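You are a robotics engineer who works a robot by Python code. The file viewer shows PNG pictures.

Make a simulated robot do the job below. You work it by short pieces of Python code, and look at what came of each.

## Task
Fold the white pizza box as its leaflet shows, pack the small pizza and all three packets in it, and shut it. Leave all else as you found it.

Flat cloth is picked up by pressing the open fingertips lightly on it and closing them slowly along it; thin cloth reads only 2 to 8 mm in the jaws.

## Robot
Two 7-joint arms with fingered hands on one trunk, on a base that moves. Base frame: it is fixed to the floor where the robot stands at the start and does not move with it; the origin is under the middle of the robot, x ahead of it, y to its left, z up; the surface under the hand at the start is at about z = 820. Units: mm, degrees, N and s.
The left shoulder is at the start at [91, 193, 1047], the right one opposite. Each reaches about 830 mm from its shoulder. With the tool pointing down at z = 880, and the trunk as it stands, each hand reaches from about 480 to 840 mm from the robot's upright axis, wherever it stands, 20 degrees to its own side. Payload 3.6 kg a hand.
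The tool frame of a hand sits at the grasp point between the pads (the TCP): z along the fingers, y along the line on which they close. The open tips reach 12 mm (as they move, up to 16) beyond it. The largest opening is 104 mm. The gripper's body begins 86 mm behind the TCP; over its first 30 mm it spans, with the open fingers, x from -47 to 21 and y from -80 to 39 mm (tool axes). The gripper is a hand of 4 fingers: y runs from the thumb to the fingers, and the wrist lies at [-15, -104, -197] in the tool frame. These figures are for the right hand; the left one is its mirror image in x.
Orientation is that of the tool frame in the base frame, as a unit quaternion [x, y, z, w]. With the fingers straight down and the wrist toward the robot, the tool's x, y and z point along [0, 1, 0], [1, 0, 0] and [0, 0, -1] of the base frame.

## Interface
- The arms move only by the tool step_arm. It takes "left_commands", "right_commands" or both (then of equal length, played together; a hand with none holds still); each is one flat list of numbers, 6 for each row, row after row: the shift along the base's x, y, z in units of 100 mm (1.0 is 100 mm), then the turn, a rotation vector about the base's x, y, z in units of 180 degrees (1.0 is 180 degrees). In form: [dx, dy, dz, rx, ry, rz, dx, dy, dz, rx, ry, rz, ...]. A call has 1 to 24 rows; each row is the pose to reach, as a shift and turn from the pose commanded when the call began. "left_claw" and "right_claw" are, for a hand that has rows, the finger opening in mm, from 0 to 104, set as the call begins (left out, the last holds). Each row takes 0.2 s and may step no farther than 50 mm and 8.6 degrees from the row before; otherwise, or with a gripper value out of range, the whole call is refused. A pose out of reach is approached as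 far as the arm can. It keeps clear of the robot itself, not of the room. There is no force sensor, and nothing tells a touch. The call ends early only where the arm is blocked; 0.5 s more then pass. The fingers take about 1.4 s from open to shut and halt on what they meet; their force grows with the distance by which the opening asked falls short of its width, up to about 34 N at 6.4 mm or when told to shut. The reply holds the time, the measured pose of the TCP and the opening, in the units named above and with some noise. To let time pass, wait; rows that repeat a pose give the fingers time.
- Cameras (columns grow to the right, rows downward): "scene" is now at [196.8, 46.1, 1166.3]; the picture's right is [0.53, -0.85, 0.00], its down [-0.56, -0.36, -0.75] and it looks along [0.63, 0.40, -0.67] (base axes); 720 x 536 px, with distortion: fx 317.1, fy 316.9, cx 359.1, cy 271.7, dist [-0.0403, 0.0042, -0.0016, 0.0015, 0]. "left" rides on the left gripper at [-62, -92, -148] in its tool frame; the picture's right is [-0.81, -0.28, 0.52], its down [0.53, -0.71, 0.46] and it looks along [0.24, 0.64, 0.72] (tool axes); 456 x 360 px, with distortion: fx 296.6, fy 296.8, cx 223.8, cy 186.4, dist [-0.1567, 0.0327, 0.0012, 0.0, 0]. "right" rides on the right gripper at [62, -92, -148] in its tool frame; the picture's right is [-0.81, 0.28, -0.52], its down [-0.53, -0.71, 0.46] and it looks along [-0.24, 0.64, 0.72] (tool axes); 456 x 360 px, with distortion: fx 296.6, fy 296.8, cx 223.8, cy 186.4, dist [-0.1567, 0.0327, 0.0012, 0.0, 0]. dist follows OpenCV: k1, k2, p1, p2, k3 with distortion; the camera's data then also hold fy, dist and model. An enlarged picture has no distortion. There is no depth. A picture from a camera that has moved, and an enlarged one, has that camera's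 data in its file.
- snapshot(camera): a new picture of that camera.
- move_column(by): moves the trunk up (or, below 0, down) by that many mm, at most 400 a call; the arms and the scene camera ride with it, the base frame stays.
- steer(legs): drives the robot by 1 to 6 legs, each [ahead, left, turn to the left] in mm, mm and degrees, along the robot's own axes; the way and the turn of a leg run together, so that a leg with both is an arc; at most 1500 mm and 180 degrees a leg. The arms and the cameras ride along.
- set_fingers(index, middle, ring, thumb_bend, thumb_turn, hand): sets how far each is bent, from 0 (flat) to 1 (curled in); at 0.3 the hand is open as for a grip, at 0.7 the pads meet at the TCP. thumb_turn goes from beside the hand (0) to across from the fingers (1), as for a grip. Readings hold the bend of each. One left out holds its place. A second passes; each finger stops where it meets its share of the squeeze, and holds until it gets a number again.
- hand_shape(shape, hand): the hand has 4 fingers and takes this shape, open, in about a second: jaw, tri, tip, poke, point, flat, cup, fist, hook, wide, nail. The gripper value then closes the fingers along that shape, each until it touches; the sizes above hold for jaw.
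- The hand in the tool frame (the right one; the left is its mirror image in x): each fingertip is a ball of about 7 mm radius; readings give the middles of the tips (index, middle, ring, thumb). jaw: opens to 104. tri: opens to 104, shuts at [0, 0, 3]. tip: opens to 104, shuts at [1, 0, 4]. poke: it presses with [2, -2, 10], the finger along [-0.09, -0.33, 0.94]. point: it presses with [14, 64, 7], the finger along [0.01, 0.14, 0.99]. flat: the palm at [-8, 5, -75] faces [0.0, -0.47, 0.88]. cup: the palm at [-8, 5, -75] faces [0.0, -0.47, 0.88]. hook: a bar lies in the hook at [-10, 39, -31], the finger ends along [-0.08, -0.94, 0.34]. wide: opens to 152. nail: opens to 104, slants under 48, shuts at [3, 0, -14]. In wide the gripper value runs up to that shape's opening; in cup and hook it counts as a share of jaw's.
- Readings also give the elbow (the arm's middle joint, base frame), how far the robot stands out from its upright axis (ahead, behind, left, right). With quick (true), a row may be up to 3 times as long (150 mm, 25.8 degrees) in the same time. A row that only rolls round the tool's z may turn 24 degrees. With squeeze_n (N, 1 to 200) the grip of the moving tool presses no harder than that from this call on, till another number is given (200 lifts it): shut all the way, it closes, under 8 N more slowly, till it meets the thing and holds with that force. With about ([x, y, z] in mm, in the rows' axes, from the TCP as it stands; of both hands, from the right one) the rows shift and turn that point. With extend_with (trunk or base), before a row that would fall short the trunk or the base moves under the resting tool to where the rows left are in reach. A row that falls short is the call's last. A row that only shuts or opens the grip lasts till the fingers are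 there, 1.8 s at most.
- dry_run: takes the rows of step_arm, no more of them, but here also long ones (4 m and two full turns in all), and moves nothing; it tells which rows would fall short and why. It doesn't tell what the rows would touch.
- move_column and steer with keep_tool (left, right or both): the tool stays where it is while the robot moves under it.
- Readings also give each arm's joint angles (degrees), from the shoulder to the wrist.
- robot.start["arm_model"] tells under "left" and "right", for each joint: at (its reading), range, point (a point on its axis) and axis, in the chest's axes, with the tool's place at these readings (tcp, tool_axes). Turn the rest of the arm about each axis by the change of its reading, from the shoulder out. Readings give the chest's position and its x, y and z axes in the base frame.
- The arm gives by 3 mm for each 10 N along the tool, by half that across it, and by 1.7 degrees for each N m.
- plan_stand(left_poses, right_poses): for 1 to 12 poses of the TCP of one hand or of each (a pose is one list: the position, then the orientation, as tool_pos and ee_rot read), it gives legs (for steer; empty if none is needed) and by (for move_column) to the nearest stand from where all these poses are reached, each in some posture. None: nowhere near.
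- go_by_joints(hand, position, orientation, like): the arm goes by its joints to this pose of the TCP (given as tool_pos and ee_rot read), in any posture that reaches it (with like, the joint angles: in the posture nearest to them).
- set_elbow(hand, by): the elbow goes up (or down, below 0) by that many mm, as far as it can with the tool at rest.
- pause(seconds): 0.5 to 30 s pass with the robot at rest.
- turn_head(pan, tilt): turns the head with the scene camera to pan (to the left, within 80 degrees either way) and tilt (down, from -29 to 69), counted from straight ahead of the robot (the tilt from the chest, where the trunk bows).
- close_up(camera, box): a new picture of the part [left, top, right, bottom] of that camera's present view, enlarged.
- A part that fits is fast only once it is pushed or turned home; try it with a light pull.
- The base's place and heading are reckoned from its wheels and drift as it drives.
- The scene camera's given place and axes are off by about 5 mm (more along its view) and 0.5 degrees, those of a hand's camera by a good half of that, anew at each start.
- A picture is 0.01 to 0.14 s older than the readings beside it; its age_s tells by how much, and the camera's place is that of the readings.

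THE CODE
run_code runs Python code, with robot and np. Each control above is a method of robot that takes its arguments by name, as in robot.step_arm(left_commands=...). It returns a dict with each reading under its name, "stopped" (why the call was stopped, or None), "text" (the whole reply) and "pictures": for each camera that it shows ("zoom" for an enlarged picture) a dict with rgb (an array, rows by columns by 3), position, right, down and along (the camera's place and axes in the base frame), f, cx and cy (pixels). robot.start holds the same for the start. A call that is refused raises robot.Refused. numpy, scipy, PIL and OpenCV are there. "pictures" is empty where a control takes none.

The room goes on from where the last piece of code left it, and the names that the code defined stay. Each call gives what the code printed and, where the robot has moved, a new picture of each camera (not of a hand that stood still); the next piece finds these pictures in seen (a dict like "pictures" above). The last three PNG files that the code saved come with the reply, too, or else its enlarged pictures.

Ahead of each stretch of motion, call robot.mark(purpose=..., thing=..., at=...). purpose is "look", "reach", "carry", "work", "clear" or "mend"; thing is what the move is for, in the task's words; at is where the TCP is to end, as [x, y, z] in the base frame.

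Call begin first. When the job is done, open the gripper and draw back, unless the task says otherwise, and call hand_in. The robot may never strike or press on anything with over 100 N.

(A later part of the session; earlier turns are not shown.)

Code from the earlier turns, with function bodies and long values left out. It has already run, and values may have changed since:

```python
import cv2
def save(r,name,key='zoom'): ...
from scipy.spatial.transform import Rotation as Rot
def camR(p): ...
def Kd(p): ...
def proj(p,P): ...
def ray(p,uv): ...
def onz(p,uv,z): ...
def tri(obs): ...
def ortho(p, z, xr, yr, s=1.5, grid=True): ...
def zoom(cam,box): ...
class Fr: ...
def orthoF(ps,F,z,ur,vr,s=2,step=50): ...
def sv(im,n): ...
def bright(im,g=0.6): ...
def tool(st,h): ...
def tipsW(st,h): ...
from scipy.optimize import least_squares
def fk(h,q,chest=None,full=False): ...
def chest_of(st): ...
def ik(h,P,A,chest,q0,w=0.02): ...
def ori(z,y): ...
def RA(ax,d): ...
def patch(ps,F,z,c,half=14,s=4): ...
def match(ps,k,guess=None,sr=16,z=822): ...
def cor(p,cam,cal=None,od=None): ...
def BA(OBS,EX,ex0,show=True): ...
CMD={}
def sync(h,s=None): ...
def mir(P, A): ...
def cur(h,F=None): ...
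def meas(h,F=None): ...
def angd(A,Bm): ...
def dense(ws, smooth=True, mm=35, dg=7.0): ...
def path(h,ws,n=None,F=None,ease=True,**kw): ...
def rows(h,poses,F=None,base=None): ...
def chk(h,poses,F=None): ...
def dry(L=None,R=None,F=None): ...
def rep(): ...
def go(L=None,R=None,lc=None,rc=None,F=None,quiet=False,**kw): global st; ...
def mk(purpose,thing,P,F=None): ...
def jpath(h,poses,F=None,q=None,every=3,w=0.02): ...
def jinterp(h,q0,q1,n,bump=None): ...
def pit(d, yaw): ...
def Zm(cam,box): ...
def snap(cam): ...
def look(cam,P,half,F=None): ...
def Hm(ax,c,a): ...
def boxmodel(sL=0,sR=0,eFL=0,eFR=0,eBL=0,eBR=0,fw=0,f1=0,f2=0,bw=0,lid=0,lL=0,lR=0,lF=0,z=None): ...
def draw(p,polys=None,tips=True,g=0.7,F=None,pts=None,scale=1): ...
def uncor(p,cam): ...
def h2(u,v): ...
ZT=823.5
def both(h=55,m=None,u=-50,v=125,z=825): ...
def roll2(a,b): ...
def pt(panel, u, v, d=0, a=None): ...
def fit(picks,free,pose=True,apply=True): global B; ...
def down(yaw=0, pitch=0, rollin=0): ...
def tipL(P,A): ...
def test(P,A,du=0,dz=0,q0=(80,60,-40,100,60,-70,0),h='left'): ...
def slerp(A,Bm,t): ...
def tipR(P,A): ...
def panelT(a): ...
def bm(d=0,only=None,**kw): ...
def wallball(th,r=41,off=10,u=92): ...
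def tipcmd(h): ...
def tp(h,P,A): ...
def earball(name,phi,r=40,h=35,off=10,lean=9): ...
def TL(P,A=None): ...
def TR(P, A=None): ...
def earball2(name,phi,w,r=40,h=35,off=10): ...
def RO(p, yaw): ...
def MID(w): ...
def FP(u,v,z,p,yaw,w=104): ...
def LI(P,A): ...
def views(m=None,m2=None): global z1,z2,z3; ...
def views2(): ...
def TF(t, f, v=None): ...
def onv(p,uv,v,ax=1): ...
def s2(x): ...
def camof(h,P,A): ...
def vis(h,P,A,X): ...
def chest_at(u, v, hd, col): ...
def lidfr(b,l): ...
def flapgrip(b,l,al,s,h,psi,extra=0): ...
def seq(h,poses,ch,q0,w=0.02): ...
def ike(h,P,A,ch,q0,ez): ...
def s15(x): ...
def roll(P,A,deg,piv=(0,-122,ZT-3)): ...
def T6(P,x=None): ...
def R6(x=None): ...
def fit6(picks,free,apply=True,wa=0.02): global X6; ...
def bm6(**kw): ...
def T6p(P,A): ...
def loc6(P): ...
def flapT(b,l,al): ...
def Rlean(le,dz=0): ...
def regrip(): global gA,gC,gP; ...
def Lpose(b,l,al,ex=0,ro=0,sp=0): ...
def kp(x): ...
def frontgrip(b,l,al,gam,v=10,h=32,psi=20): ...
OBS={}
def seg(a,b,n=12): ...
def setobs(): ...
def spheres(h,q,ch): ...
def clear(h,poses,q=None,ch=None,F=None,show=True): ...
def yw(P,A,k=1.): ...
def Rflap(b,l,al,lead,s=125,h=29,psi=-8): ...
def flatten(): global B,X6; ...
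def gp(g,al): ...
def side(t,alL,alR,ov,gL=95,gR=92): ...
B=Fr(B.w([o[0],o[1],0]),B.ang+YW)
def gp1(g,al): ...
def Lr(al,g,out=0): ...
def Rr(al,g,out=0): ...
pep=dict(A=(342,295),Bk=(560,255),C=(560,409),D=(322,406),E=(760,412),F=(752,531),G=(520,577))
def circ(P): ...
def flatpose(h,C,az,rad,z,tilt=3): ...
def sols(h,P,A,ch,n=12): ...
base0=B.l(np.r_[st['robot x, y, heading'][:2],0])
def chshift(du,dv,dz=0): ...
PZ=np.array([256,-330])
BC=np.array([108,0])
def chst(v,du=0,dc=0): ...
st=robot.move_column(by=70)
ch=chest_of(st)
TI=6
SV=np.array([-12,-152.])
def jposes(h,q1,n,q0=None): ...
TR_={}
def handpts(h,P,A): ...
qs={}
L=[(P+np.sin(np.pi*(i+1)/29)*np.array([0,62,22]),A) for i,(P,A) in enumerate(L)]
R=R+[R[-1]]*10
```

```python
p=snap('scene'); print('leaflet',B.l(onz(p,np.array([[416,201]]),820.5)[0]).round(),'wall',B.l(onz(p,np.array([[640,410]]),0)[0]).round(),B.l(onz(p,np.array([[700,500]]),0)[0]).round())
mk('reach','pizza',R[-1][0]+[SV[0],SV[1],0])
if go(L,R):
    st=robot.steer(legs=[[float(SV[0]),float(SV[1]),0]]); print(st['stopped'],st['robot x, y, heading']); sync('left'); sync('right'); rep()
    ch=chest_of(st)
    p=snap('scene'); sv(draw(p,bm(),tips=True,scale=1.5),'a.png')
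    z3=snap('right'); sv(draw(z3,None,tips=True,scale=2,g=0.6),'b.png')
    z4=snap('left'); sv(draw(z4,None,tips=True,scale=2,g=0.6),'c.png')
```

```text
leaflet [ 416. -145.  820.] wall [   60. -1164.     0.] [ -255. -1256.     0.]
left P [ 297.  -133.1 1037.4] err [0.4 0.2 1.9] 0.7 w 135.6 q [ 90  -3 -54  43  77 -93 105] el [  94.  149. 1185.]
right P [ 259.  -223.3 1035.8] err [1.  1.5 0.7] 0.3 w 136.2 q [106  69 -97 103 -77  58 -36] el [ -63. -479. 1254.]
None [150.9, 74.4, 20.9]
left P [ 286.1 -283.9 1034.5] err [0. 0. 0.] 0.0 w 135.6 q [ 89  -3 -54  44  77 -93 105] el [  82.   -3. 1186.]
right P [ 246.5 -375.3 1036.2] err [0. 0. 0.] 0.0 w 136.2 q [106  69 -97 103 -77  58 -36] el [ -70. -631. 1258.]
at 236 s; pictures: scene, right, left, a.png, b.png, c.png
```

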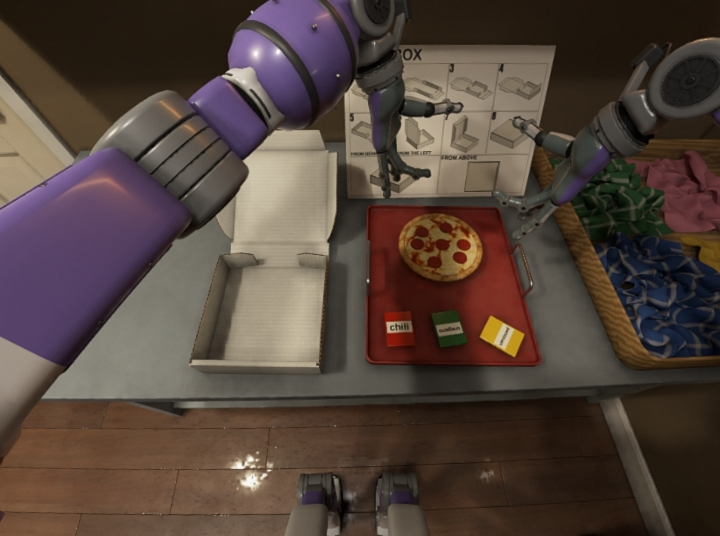

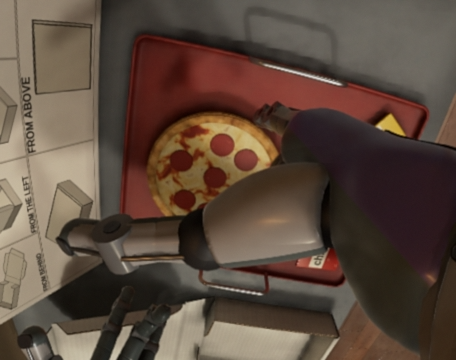

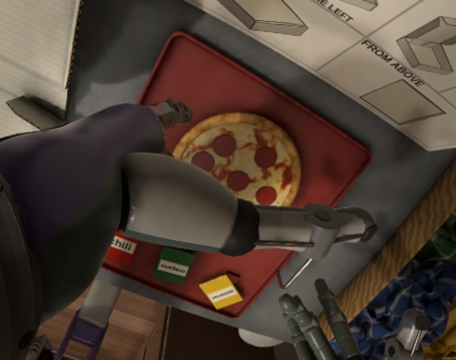

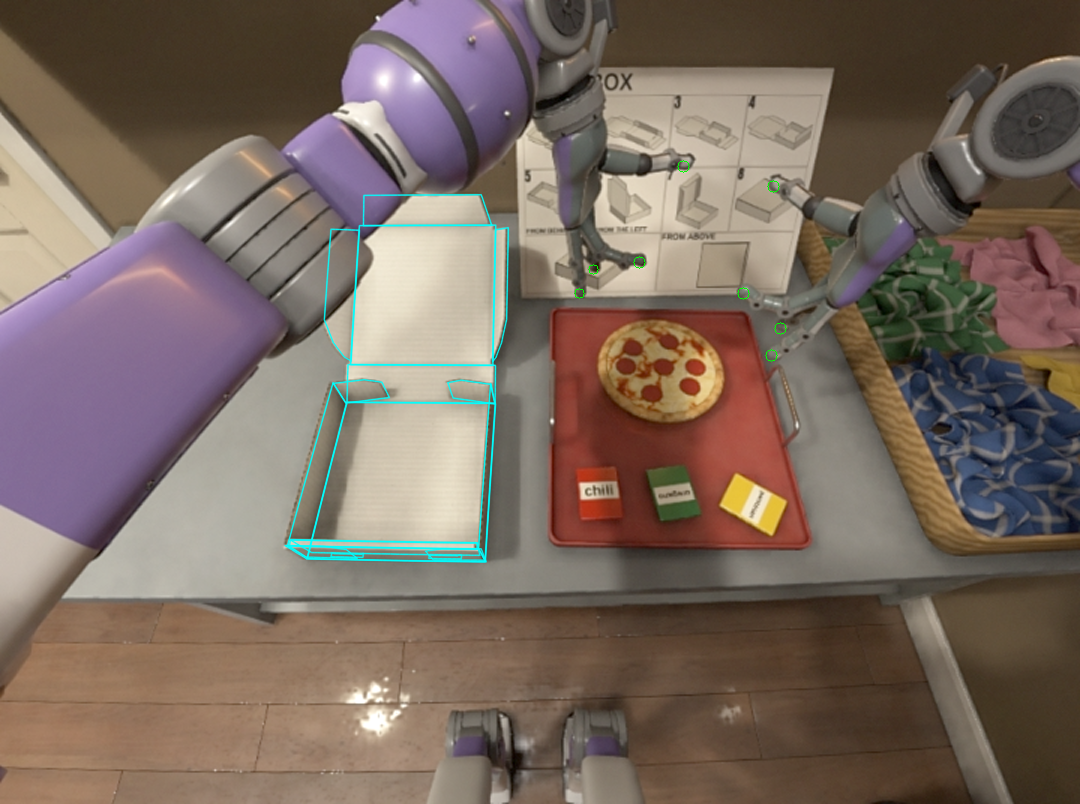

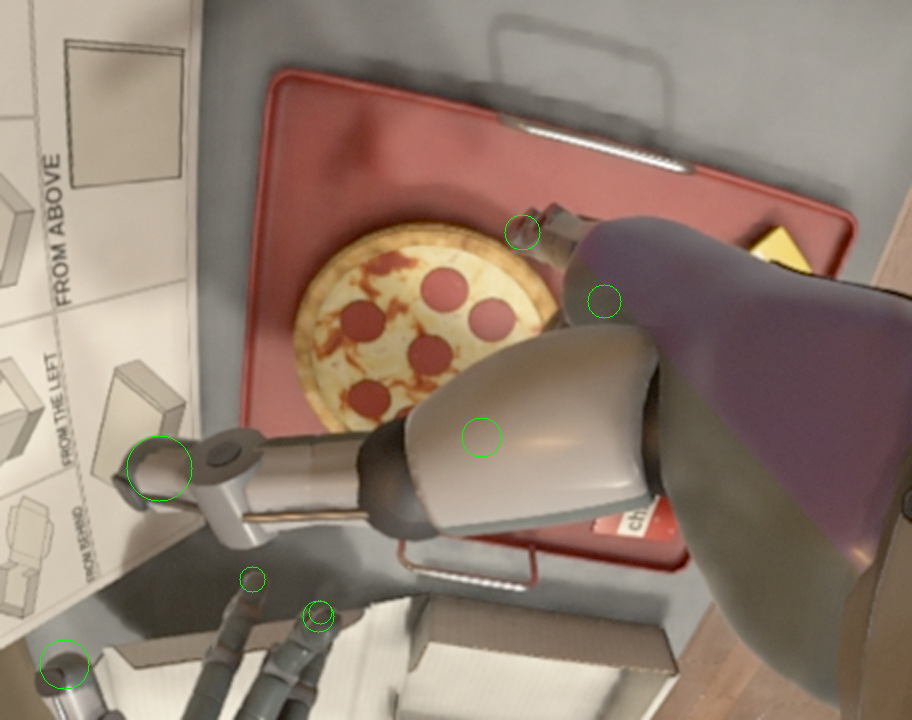

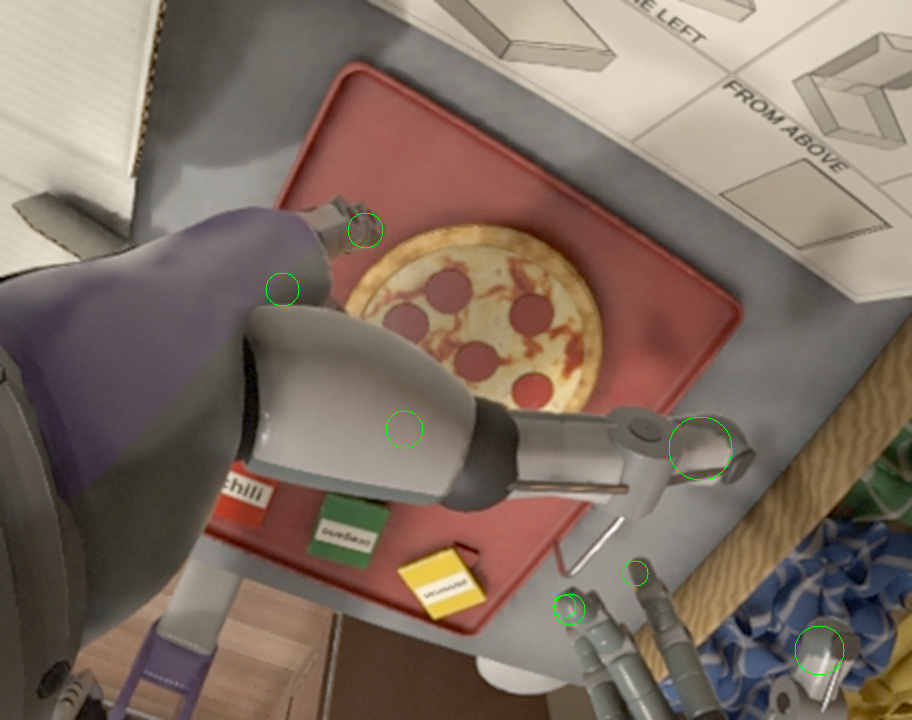

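```python
zp=Zm('scene',(385,205,497,288)); zr=look('right',(256,-330,852),100); zl=look('left',(256,-330,852),100)
def blobs(p,guess):
    out={}
    for k,W in guess.items():
        uv=proj(p,B.w(W))[0]; d=np.linalg.norm(B.w(W)-p['position']); r=20*p['f']/d
        im=cv2.GaussianBlur(p['rgb'].astype(float),(5,5),1); h,w=im.shape[:2]
        m=(im[...,1]<0.52*im[...,0]+4)&(im[...,2]>0.55*im[...,1])&(im[...,0]>45)
        m=cv2.morphologyEx(m.astype(np.uint8),cv2.MORPH_OPEN,cv2.getStructuringElement(cv2.MORPH_ELLIPSE,(int(r*0.7)|1,)*2))
        n,lab,stt,cen=cv2.connectedComponentsWithStats(m)
        if n<2: continue
        j=1+np.argmin(np.linalg.norm(cen[1:]-uv,axis=1))
        if np.linalg.norm(cen[j]-uv)<r*0.7: out[k]=(cen[j],stt[j,4]/(np.pi*(15*p['f']/d)**2))
    return out
G={k:B.l(onz(Zp0,np.array([s15(uv)]),853)[0]) for k,uv in pep.items()} if False else dict(A=(286,-293,853),Bk=(298,-345,853),C=(254,-332,853),D=(255,-281,853),E=(253,-375,853),F=(222,-362,853),G=(210,-310,853))
bs=[blobs(p,G) for p in(zp,zr,zl)]
for b in bs: print({k:(v[0].round(1).tolist(),round(v[1],2)) for k,v in b.items()})
sv(draw(zp,None,tips=False),'a.png'); sv(np.hstack([draw(zr,None,tips=False),draw(zl,None,tips=False)]),'b.png')
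z1=Zm('scene',(175,170,375,385)); sv(draw(z1,bm(),tips=False,scale=1.5),'c.png')
```

```text
{}
{'Bk': ([166.5, 145.7], np.float64(0.55)), 'C': ([239.4, 183.8], np.float64(0.68)), 'E': ([254.5, 114.4], np.float64(0.82)), 'F': ([304.9, 146.6], np.float64(0.78))}
{'A': ([195.8, 100.4], np.float64(0.9)), 'Bk': ([286.1, 128.6], np.float64(0.81)), 'C': ([225.0, 179.6], np.float64(0.8)), 'D': ([155.6, 137.6], np.float64(0.47)), 'E': ([286.6, 212.2], np.float64(0.72))}
at 236 s; pictures: a.png, b.png, c.png
```

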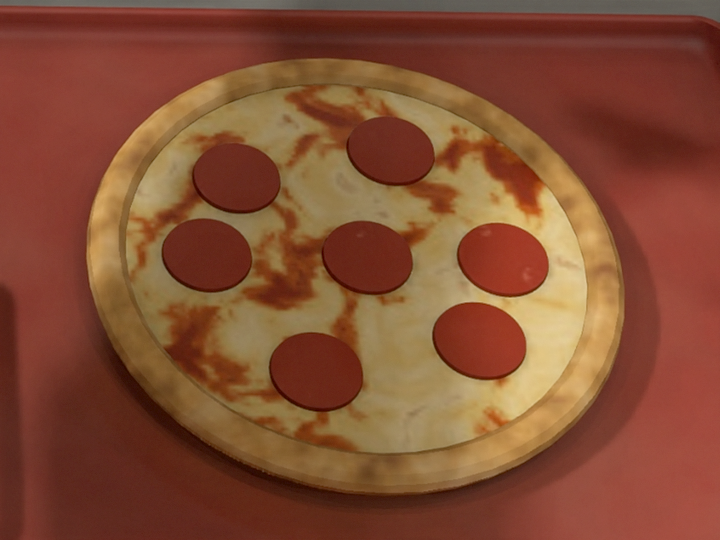

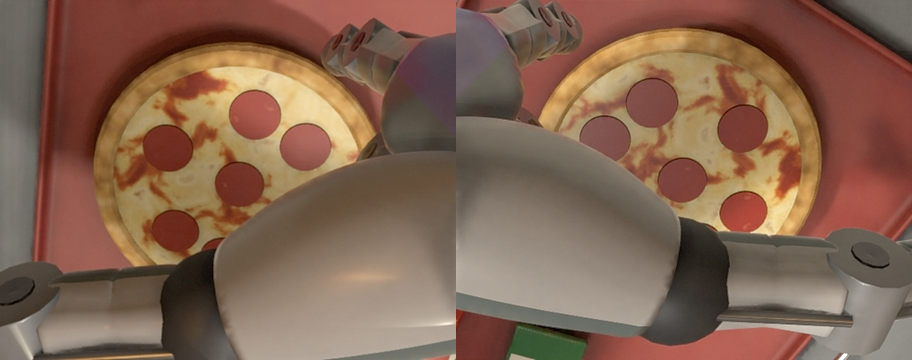

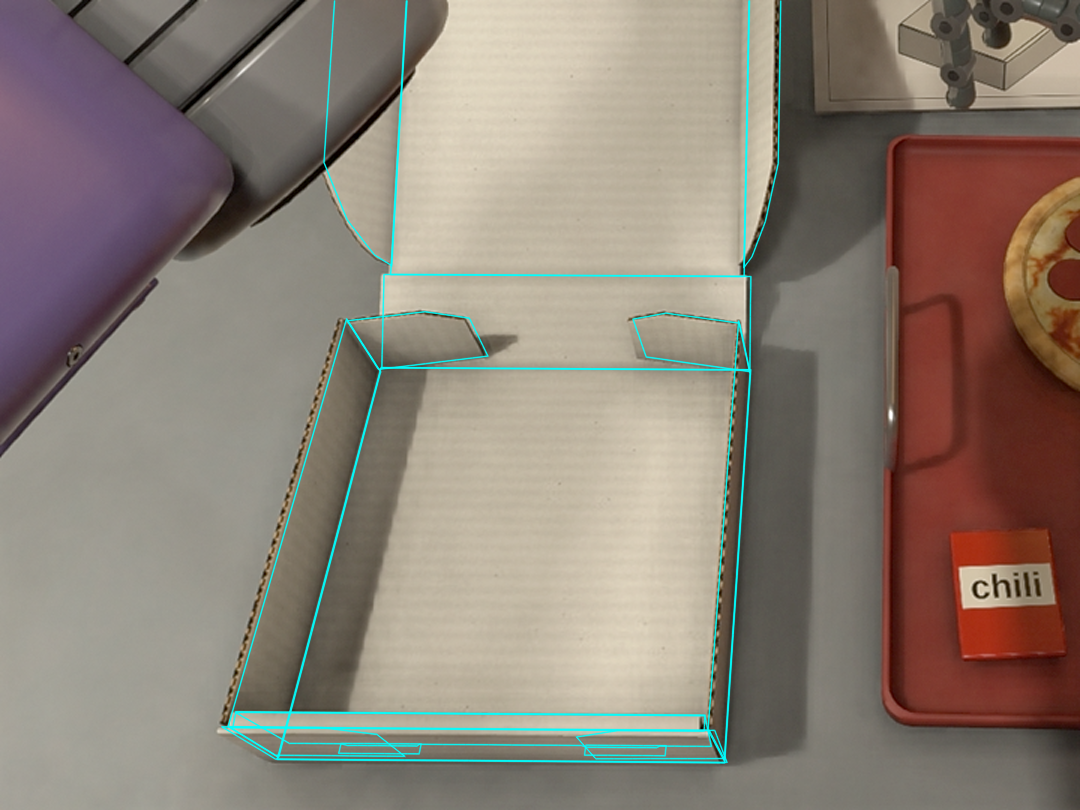

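```python
sc=dict(A=(236,177),Bk=(391,150),C=(367,256),D=(207,254),E=(503,259),F=(479,339),G=(316,370))
rr=dict(Bk=(168,147),C=(239.4,184),E=(254.5,114.4),F=(305.5,146.6),A=(174,231)); ll=dict(A=(195.8,102),Bk=(286.1,128.6),C=(225.5,179.6),E=(287,212.2))
for k in('A','Bk','C','E'):
    X,r=tri([(zp,sc[k]),(zr,rr[k]),(zl,ll[k])]); X2,r2=tri([(zr,rr[k]),(zl,ll[k])]); print(k,B.l(X).round(1),np.round(r,1),B.l(X2).round(1),np.round(r2,1))
rimS=np.array([(87,250),(110,170),(180,98),(330,58),(450,82),(560,160),(623,290),(595,400),(510,468),(390,493),(270,472),(165,405),(105,320)])
for z in(843,847): print(z,circ(np.array([B.l(w) for w in onz(zp,rimS,z)])))
rimR=np.array([(93,170),(108,110),(155,62),(235,42),(300,55),(360,110),(108,240)]); rimL=np.array([(80,120),(120,62),(170,35),(222,28),(290,47),(340,95),(363,160),(350,225)])
for z in(843,847): print(z,circ(np.array([B.l(w) for w in onz(zr,rimR,z)])),circ(np.array([B.l(w) for w in onz(zl,rimL,z)])))
for h in('left','right'): print((np.array([B.l(t) for t in tipsW(st,h)])-[0,0,ZT]).round(1))
a=look('scene',(213,0,ZT+20),65); sv(draw(a,None,tips=False,scale=1.5),'a.png')
```

```text
A [ 286.2 -291.6  851.5] [1.3 2.5 2.4] [ 285.9 -290.6  849.4] [2.2 2.2]
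Bk [ 297.6 -343.9  850.9] [1.7 2.6 2.3] [ 297.1 -343.1  847.4] [2. 2.]
C [ 253.9 -330.4  851.2] [1.5 2.8 2.5] [ 253.  -329.5  848. ] [2.3 2.3]
E [ 253.4 -373.5  850.8] [1.5 2.6 2.4] [ 252.7 -373.   847.8] [2.1 2.1]
843 (array([ 259.2, -330.1]), np.float64(86.2), np.float64(0.8))
847 (array([ 256.3, -328.8]), np.float64(85.6), np.float64(0.8))
843 (array([ 251.9, -321.9]), np.float64(87.3), np.float64(1.1)) (array([ 250.9, -326.7]), np.float64(87.5), np.float64(1.3))
847 (array([ 252. , -323.8]), np.float64(86.3), np.float64(1.0)) (array([ 252.4, -325.5]), np.float64(86.4), np.float64(1.3))
[[ 323.5 -229.9  135.7]
 [ 279.8 -272.9  185.9]
 [ 284.7 -210.8  133.3]
 [ 347.3 -315.   257.8]]
[[ 230.1 -438.7  135.4]
 [ 233.  -378.7  186.6]
 [ 191.1 -418.9  134.8]
 [ 310.4 -401.   259.3]]
at 236 s; pictures: a.png
```

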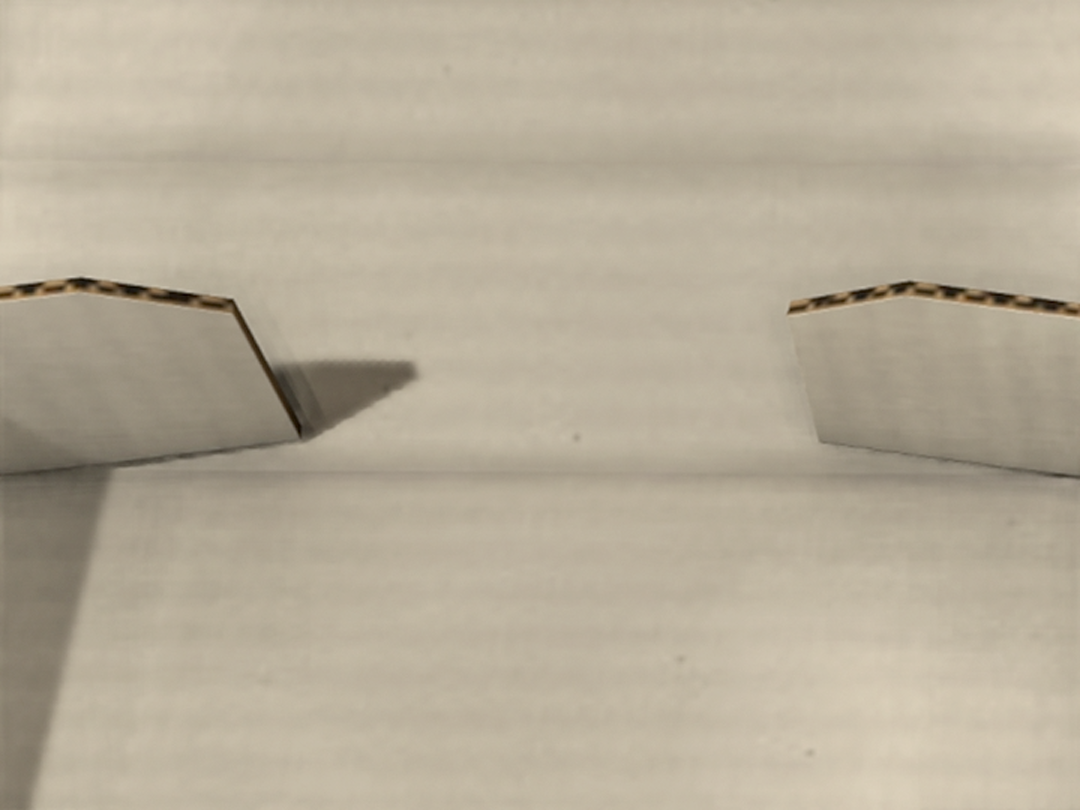

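```python
PZ=np.array([254,-328.]); ZP=843.5
OBS['pizza']=np.array([B.w([PZ[0]+r*np.cos(t),PZ[1]+r*np.sin(t),853]) for r in(0,30,60,85) for t in np.linspace(0,6.28,16)])
def two(C,az,rad,z): return flatpose('left',C,az+180,rad,z,TI),flatpose('right',C,az,rad,z,TI)
a,b=two(PZ,-115,106,ZP+40); c,d_=two(PZ,-115,102,ZP)
L=path('left',[a,c],n=6); R=path('right',[b,d_],n=6); clear('left',L); clear('right',R); dry(L,R)
mk('reach','pizza',R[-1][0])
go(L,R)
for h in('left','right'):
    T=np.array([B.l(t) for t in tipsW(st,h)]); print(T.round(1),np.linalg.norm(T[:,:2]-PZ,axis=1).round(1))
z1=Zm('scene',(365,180,525,310)); sv(draw(z1,None,tips=True,scale=1.5),'a.png')
z3=Zm('right',(130,40,380,237)); z4=Zm('left',(80,40,330,237)); sv(np.hstack([draw(z3,None,scale=1.5),draw(z4,None,scale=1.5)]),'b.png')
```

```text
left {'table': (136, 5, 8), 'box': (151, 5, 8), 'handles': (98, 5, 8), 'pizza': (109, 5, 8)} [ 84. -12. -56.  21.  75. -81.  90.]
right {'table': (136, 5, 8), 'box': (320, 5, 8), 'handles': (76, 5, 8), 'pizza': (109, 5, 8)} [  94.   63. -102.   96.  -81.   43.  -39.]
every row is in reach
left fingertips at the last pose, as now bent (base frame): [[720.0, 196.0, 846.0], [693.0, 142.0, 897.0], [676.0, 201.0, 843.0], [772.0, 125.0, 969.0]]
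right fingertips at the last pose, as now bent (base frame): [[704.0, -8.0, 843.0], [687.0, 50.0, 894.0], [660.0, -3.0, 843.0], [767.0, 55.0, 966.0]]
left P [ 278.9 -297.8  923.1] err [-0.3  0.7  2.6] 0.5 w 135.6 q [ 88 -10 -77  22  96 -76  90] el [  72.  -46. 1172.]
right P [ 248.3 -368.1  920.3] err [ 1.  -0.4  0.2] 0.4 w 136.2 q [  92   63 -101   96  -81   44  -40] el [ -50. -617. 1215.]
[[ 316.5 -245.2  846.8]
 [ 272.6 -287.   897.9]
 [ 277.9 -225.7  844.5]
 [ 340.  -329.1  969.8]] [103.7  45.  105.1  86.1]
[[ 231.6 -431.6  843.1]
 [ 234.9 -371.4  894.2]
 [ 192.8 -411.5  842.4]
 [ 312.  -394.   967.1]] [106.   47.5 103.6  87.9]
at 238 s; pictures: scene, right, left, a.png, b.png
```

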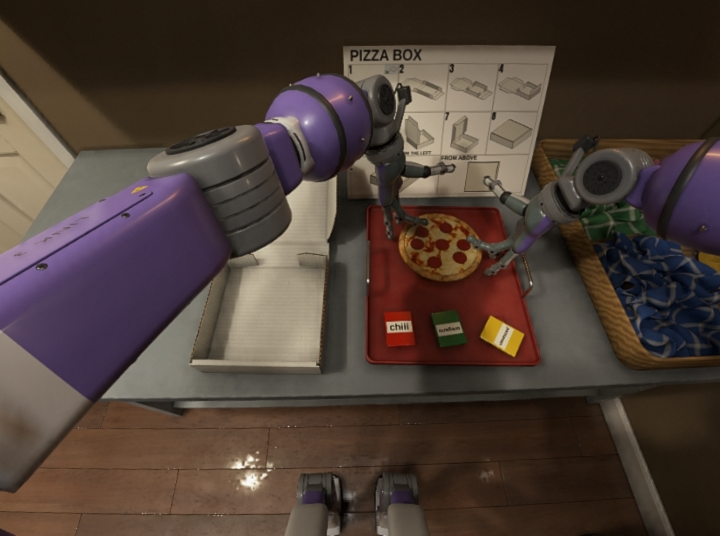

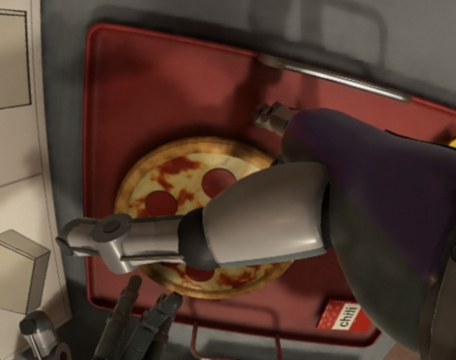

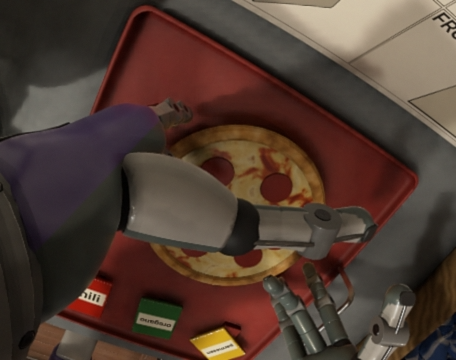

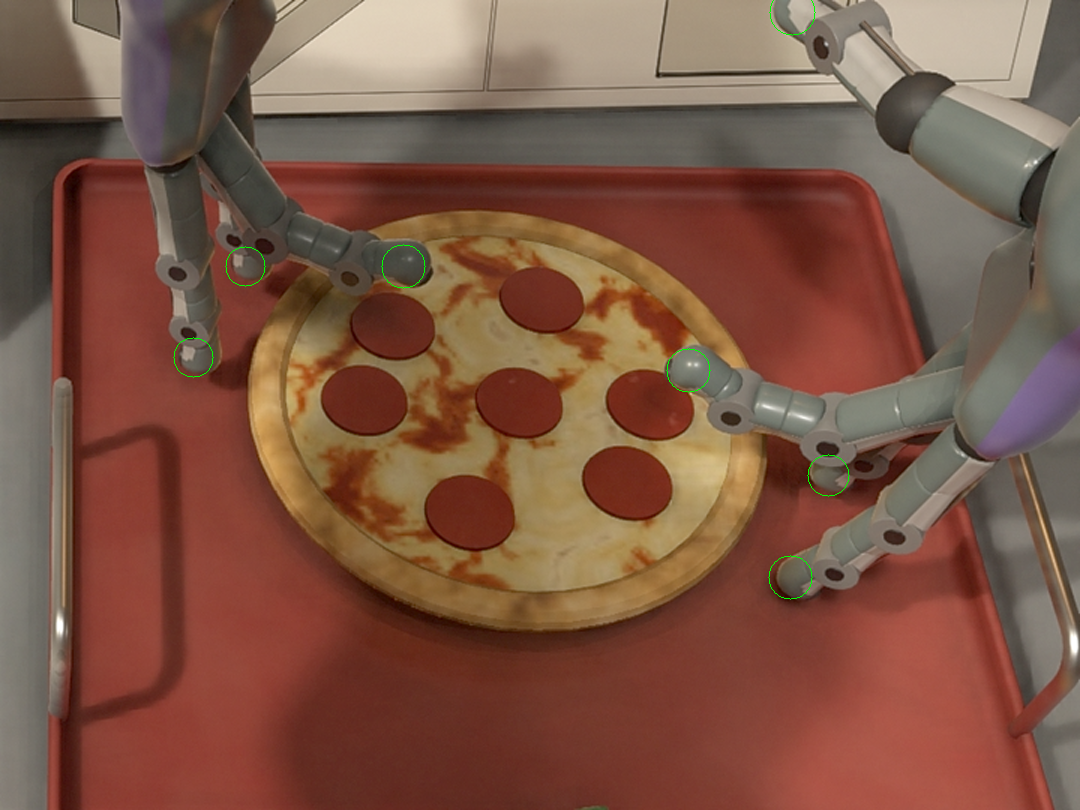

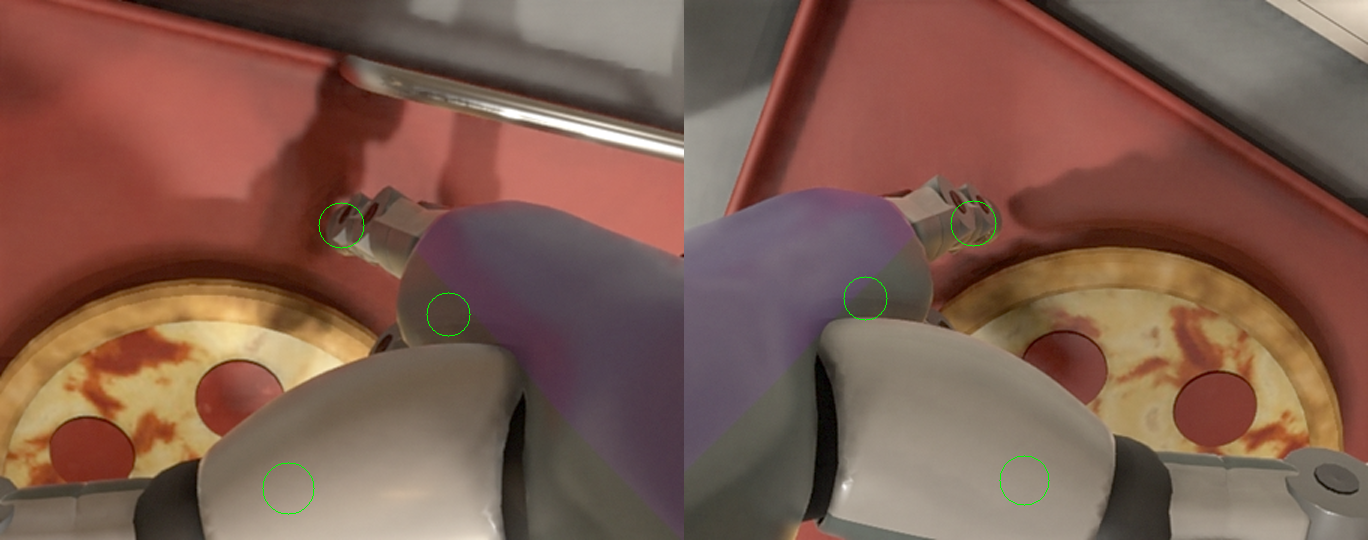

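```python
def two(C,az,rad,z):
    a=flatpose('left',C,az+180,rad,z-2,TI); return a,flatpose('right',C,az,rad,z+0.3,TI)
PZ=np.array([254,-327.5])
LR=[two(PZ,-115,r,ZP) for r in(96,91,87,84)]
mk('reach','pizza',LR[-1][1][0])
go([a for a,b in LR],[b for a,b in LR])
def prongs(C):
    for h in('left','right'):
        T=np.array([B.l(t) for t in tipsW(st,h)])[[0,2]]; print(h,T.round(1).tolist(),np.linalg.norm(T[:,:2]-C,axis=1).round(1),st[h+'_bend'][:3])
prongs(PZ)
z1=Zm('scene',(365,180,525,310)); sv(draw(z1,None,tips=True,scale=1.5),'a.png')
```

```text
left P [ 271.7 -312.9  919.6] err [0.2 1.5 1.1] 0.2 w 136.7 q [ 87 -11 -77  23  95 -76  92] el [  68.  -55. 1168.]
right P [ 255.8 -351.9  920. ] err [ 0.8 -1.1 -0.4] 0.3 w 136.3 q [  93   60 -101   95  -82   44  -37] el [ -42. -605. 1212.]
left [[310.4, -259.4, 844.4], [270.3, -239.0, 840.3]] [88.4 90. ] [0.0, 0.55, 0.0]
right [[239.8, -415.9, 843.2], [198.7, -397.7, 840.9]] [89.6 89.3] [0.0, 0.55, 0.0]
at 239 s; pictures: scene, right, left, a.png
```

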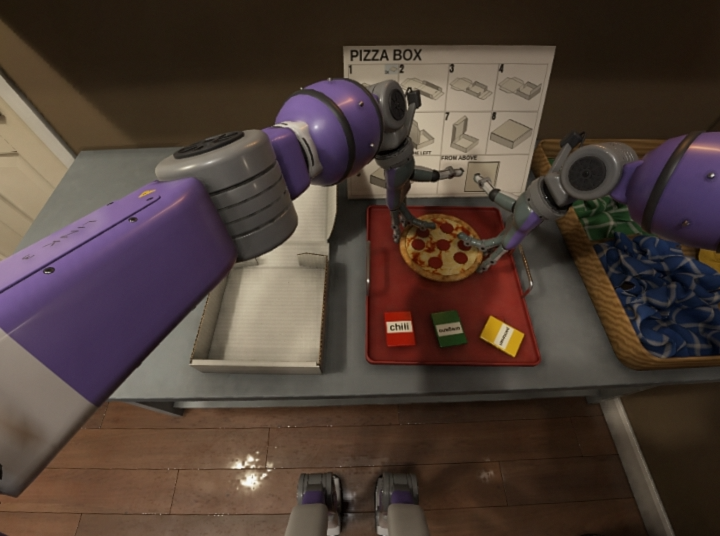

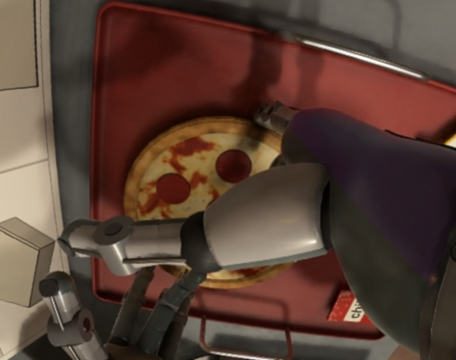

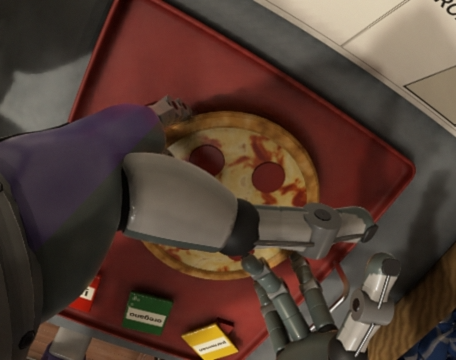

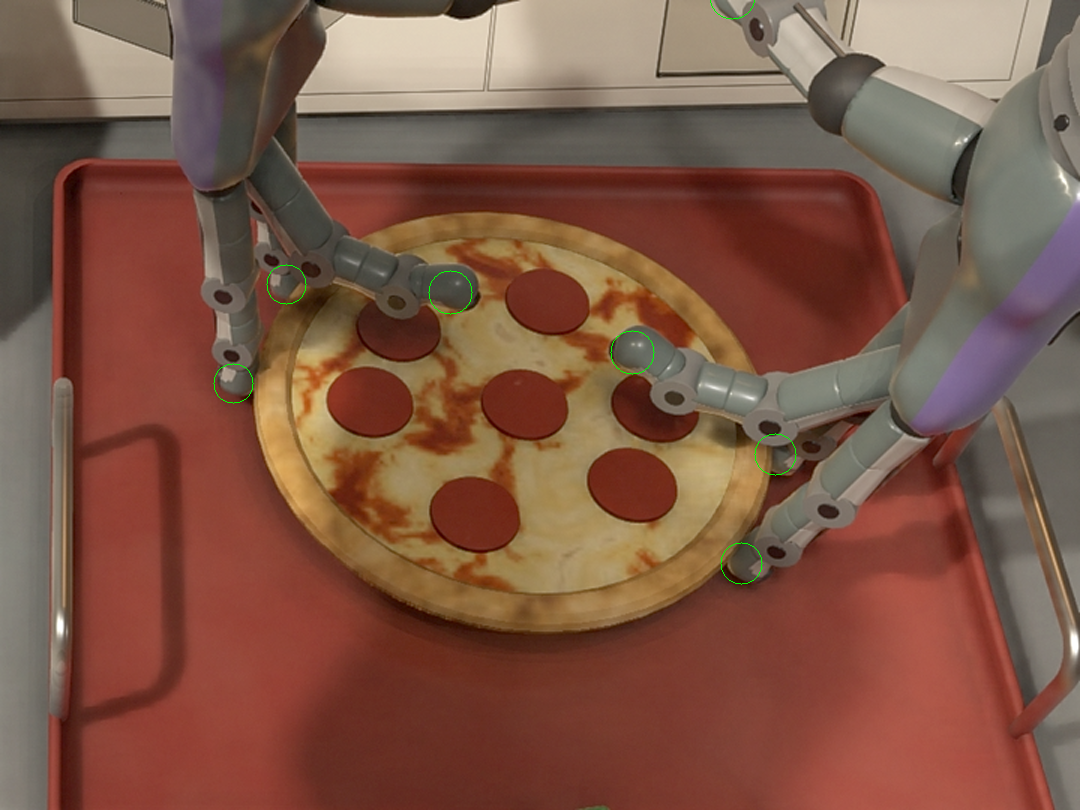

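```python
LR=[two(PZ,-115,r,z) for r,z in((82,ZP),(80,ZP),(80,ZP+3),(80,ZP+8),(80,ZP+14))]
mk('carry','pizza',LR[-1][1][0])
go([a for a,b in LR],[b for a,b in LR])
prongs(PZ)
z1=Zm('scene',(365,180,525,310)); sv(draw(z1,None,tips=True,scale=1.5),'a.png')
```

```text
left P [ 271.1 -314.5  932.4] err [ 1.2  3.4 -0.1] 0.8 w 133.2 q [ 88  -9 -77  29  94 -76  96] el [  70.  -43. 1170.]
right P [ 256.2 -348.4  933.7] err [-0.4 -1.2 -0.7] 0.8 w 135.3 q [  94   60 -100   96  -83   46  -35] el [ -40. -609. 1222.]
left [[308.8, -263.4, 858.6], [268.8, -245.0, 855.5]] [84.3 83.8] [0.02, 0.55, 0.01]
right [[241.4, -414.3, 856.2], [201.7, -395.5, 856.2]] [87.7 85.8] [0.0, 0.55, 0.0]
at 241 s; pictures: scene, right, left, a.png
```

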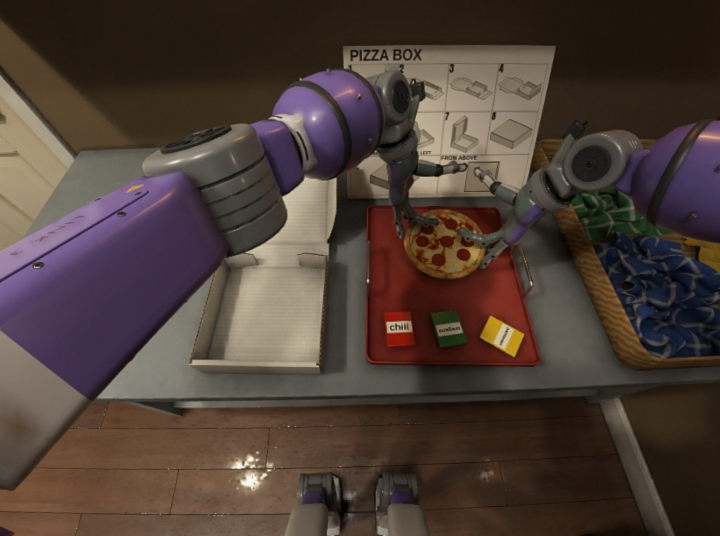

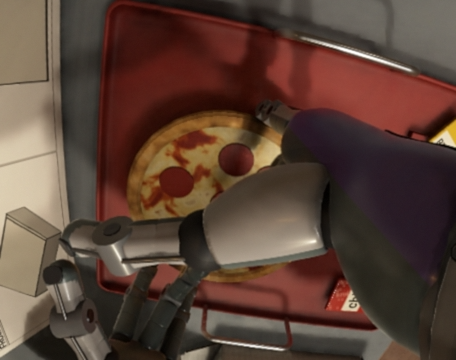

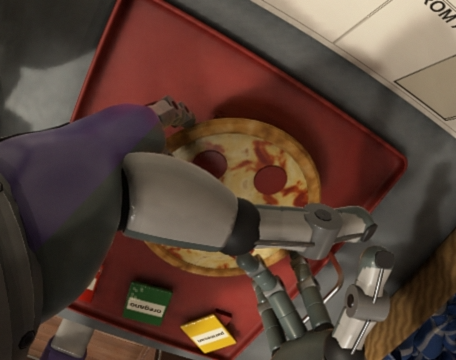

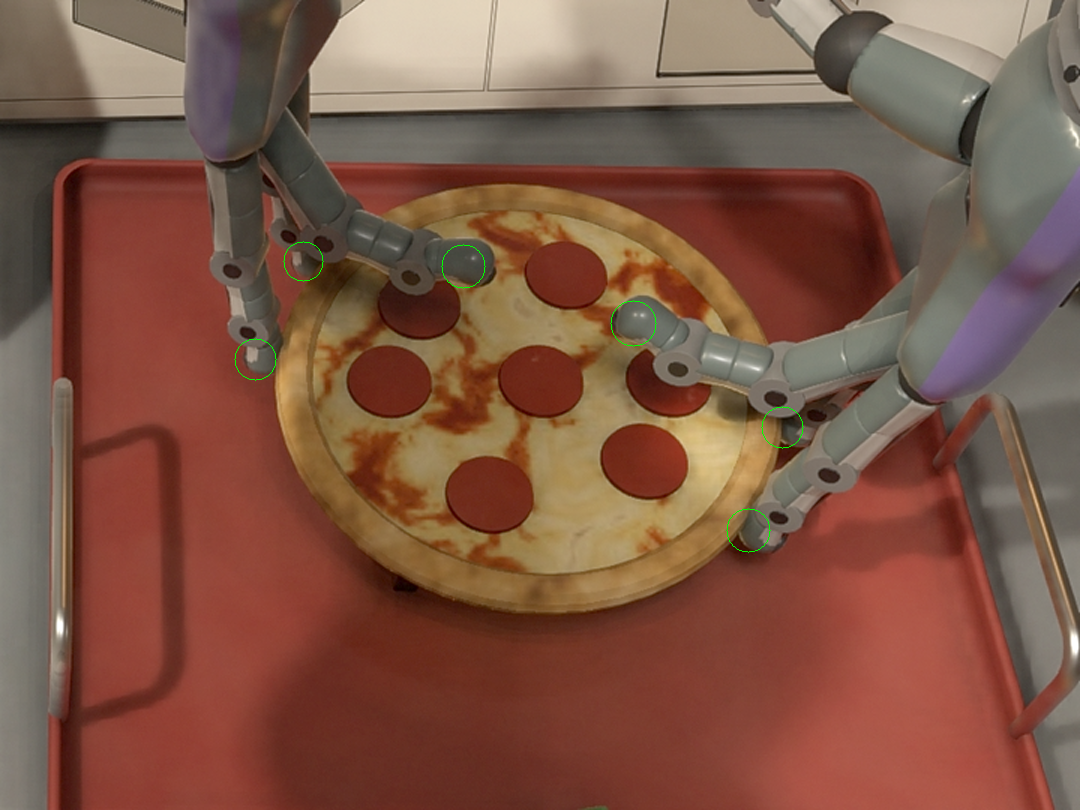

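```python
PEP={k:B.l(onz(zp,np.array([uv]),851)[0])-np.array([255.5,-329,851]) for k,uv in sc.items()}
zr=Zm('right',(110,80,330,254)); zl=Zm('left',(120,90,340,264))
sv(np.hstack([draw(zr,None,scale=1.5),draw(zl,None,scale=1.5)]),'b.png')
def pizfit(obs,x0):
    def f(x):
        Rm=Rot.from_euler('xyz',x[3:],degrees=True).as_matrix(); r=[]
        for p,k,uv in obs:
            W=B.w(x[:3]+Rm@PEP[k]); r+=list((proj(p,W)[0]-uv)/p['f']*np.linalg.norm(W-p['position']))
        return np.array(r)
    s=least_squares(f,x0); print(s.x.round(1),np.abs(s.fun).max().round(1)); return s.x
obs=[(z1,k,s15(uv)) for k,uv in dict(D=(389,381),C=(541,380),F=(644,461),G=(490,494),Bk=(566,274),A=(419,305)).items()]
pizfit(obs,[255,-330,865,0,0,0])
a=Zm('scene',(392,210,422,240)); b=Zm('scene',(470,235,505,275)); sv(np.hstack([draw(a,None),draw(b,None)]),'c.png')
```

```text
[ 273.6 -341.2  839.    -2.5   -5.1   -0.3] 0.2
at 241 s; pictures: b.png, c.png
```

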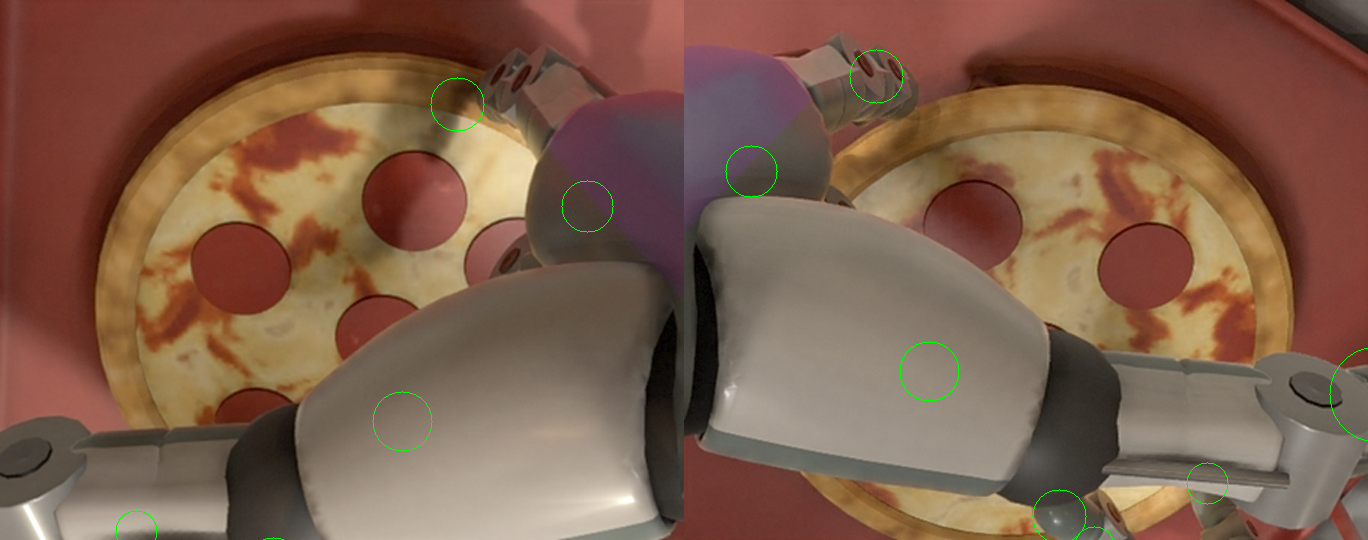

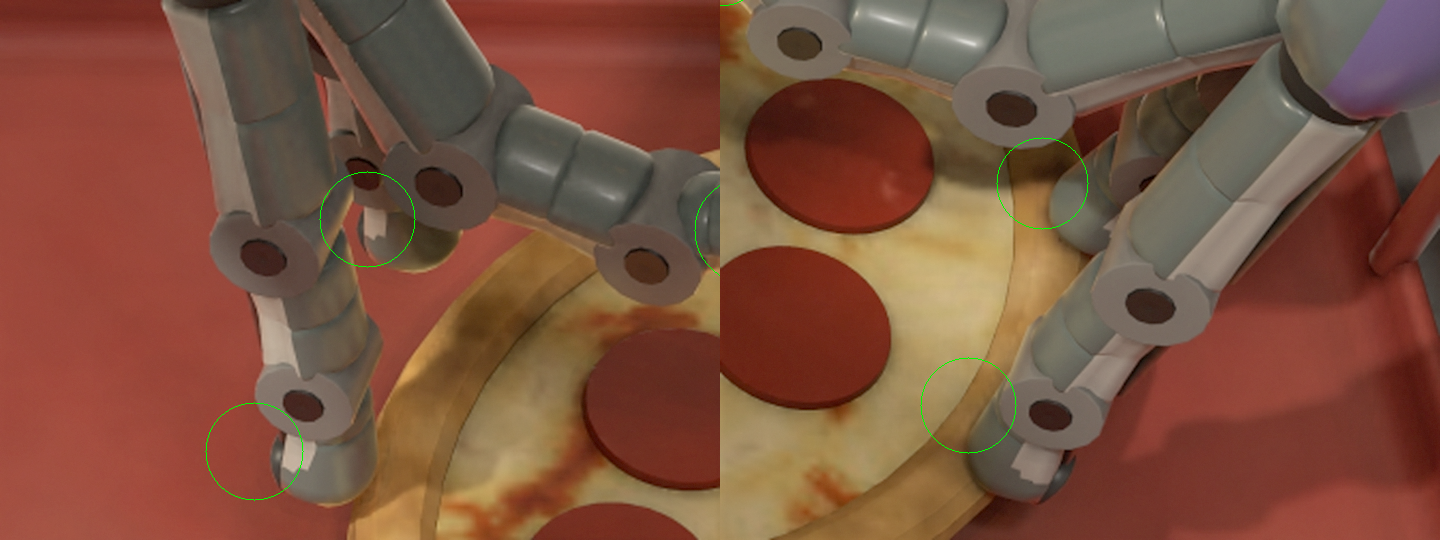

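```python
st=robot.pause(seconds=0.5); rep(); prongs(PZ); print(st['left_bend'],st['right_bend'],st['left_fingertips'],st['right_fingertips'],st['robot x, y, heading'])
z1=Zm('scene',(365,180,525,310)); sv(draw(z1,None,tips=True,scale=1.5),'a.png')
zr=Zm('right',(110,80,330,254)); zl=Zm('left',(120,90,340,264))
sv(np.hstack([draw(zr,None,scale=1.5),draw(zl,None,scale=1.5)]),'b.png')
```

```text
left P [ 269.6 -317.8  933.7] err [-0.3  0.2  1.2] 0.2 w 135.6 q [ 88  -9 -77  28  95 -76  96] el [  73.  -41. 1170.]
right P [ 256.5 -346.8  935. ] err [-0.1  0.4  0.6] 0.3 w 127.1 q [  94   60 -100   96  -83   46  -36] el [ -38. -606. 1219.]
left [[308.0, -266.0, 857.9], [265.4, -247.3, 855.2]] [81.8 81. ] [0.0, 0.55, 0.0]
right [[247.0, -402.8, 860.8], [198.3, -396.2, 855.9]] [75.7 88.4] [0.04, 0.55, 0.0]
[0.0, 0.55, 0.0, 0.33, 0.6] [0.04, 0.55, 0.0, 0.33, 0.62] [[-12.8, 95.5, -24.8], [10.4, 25.8, 4.3], [33.7, 97.5, -22.6], [-69.1, -43.1, -18.0]] [[14.7, 90.6, -17.6], [-10.9, 27.3, 3.3], [-32.3, 101.2, -28.4], [69.4, -40.8, -18.9]] [151.0, 74.2, 20.9]
at 242 s; pictures: scene, right, left, a.png, b.png
```

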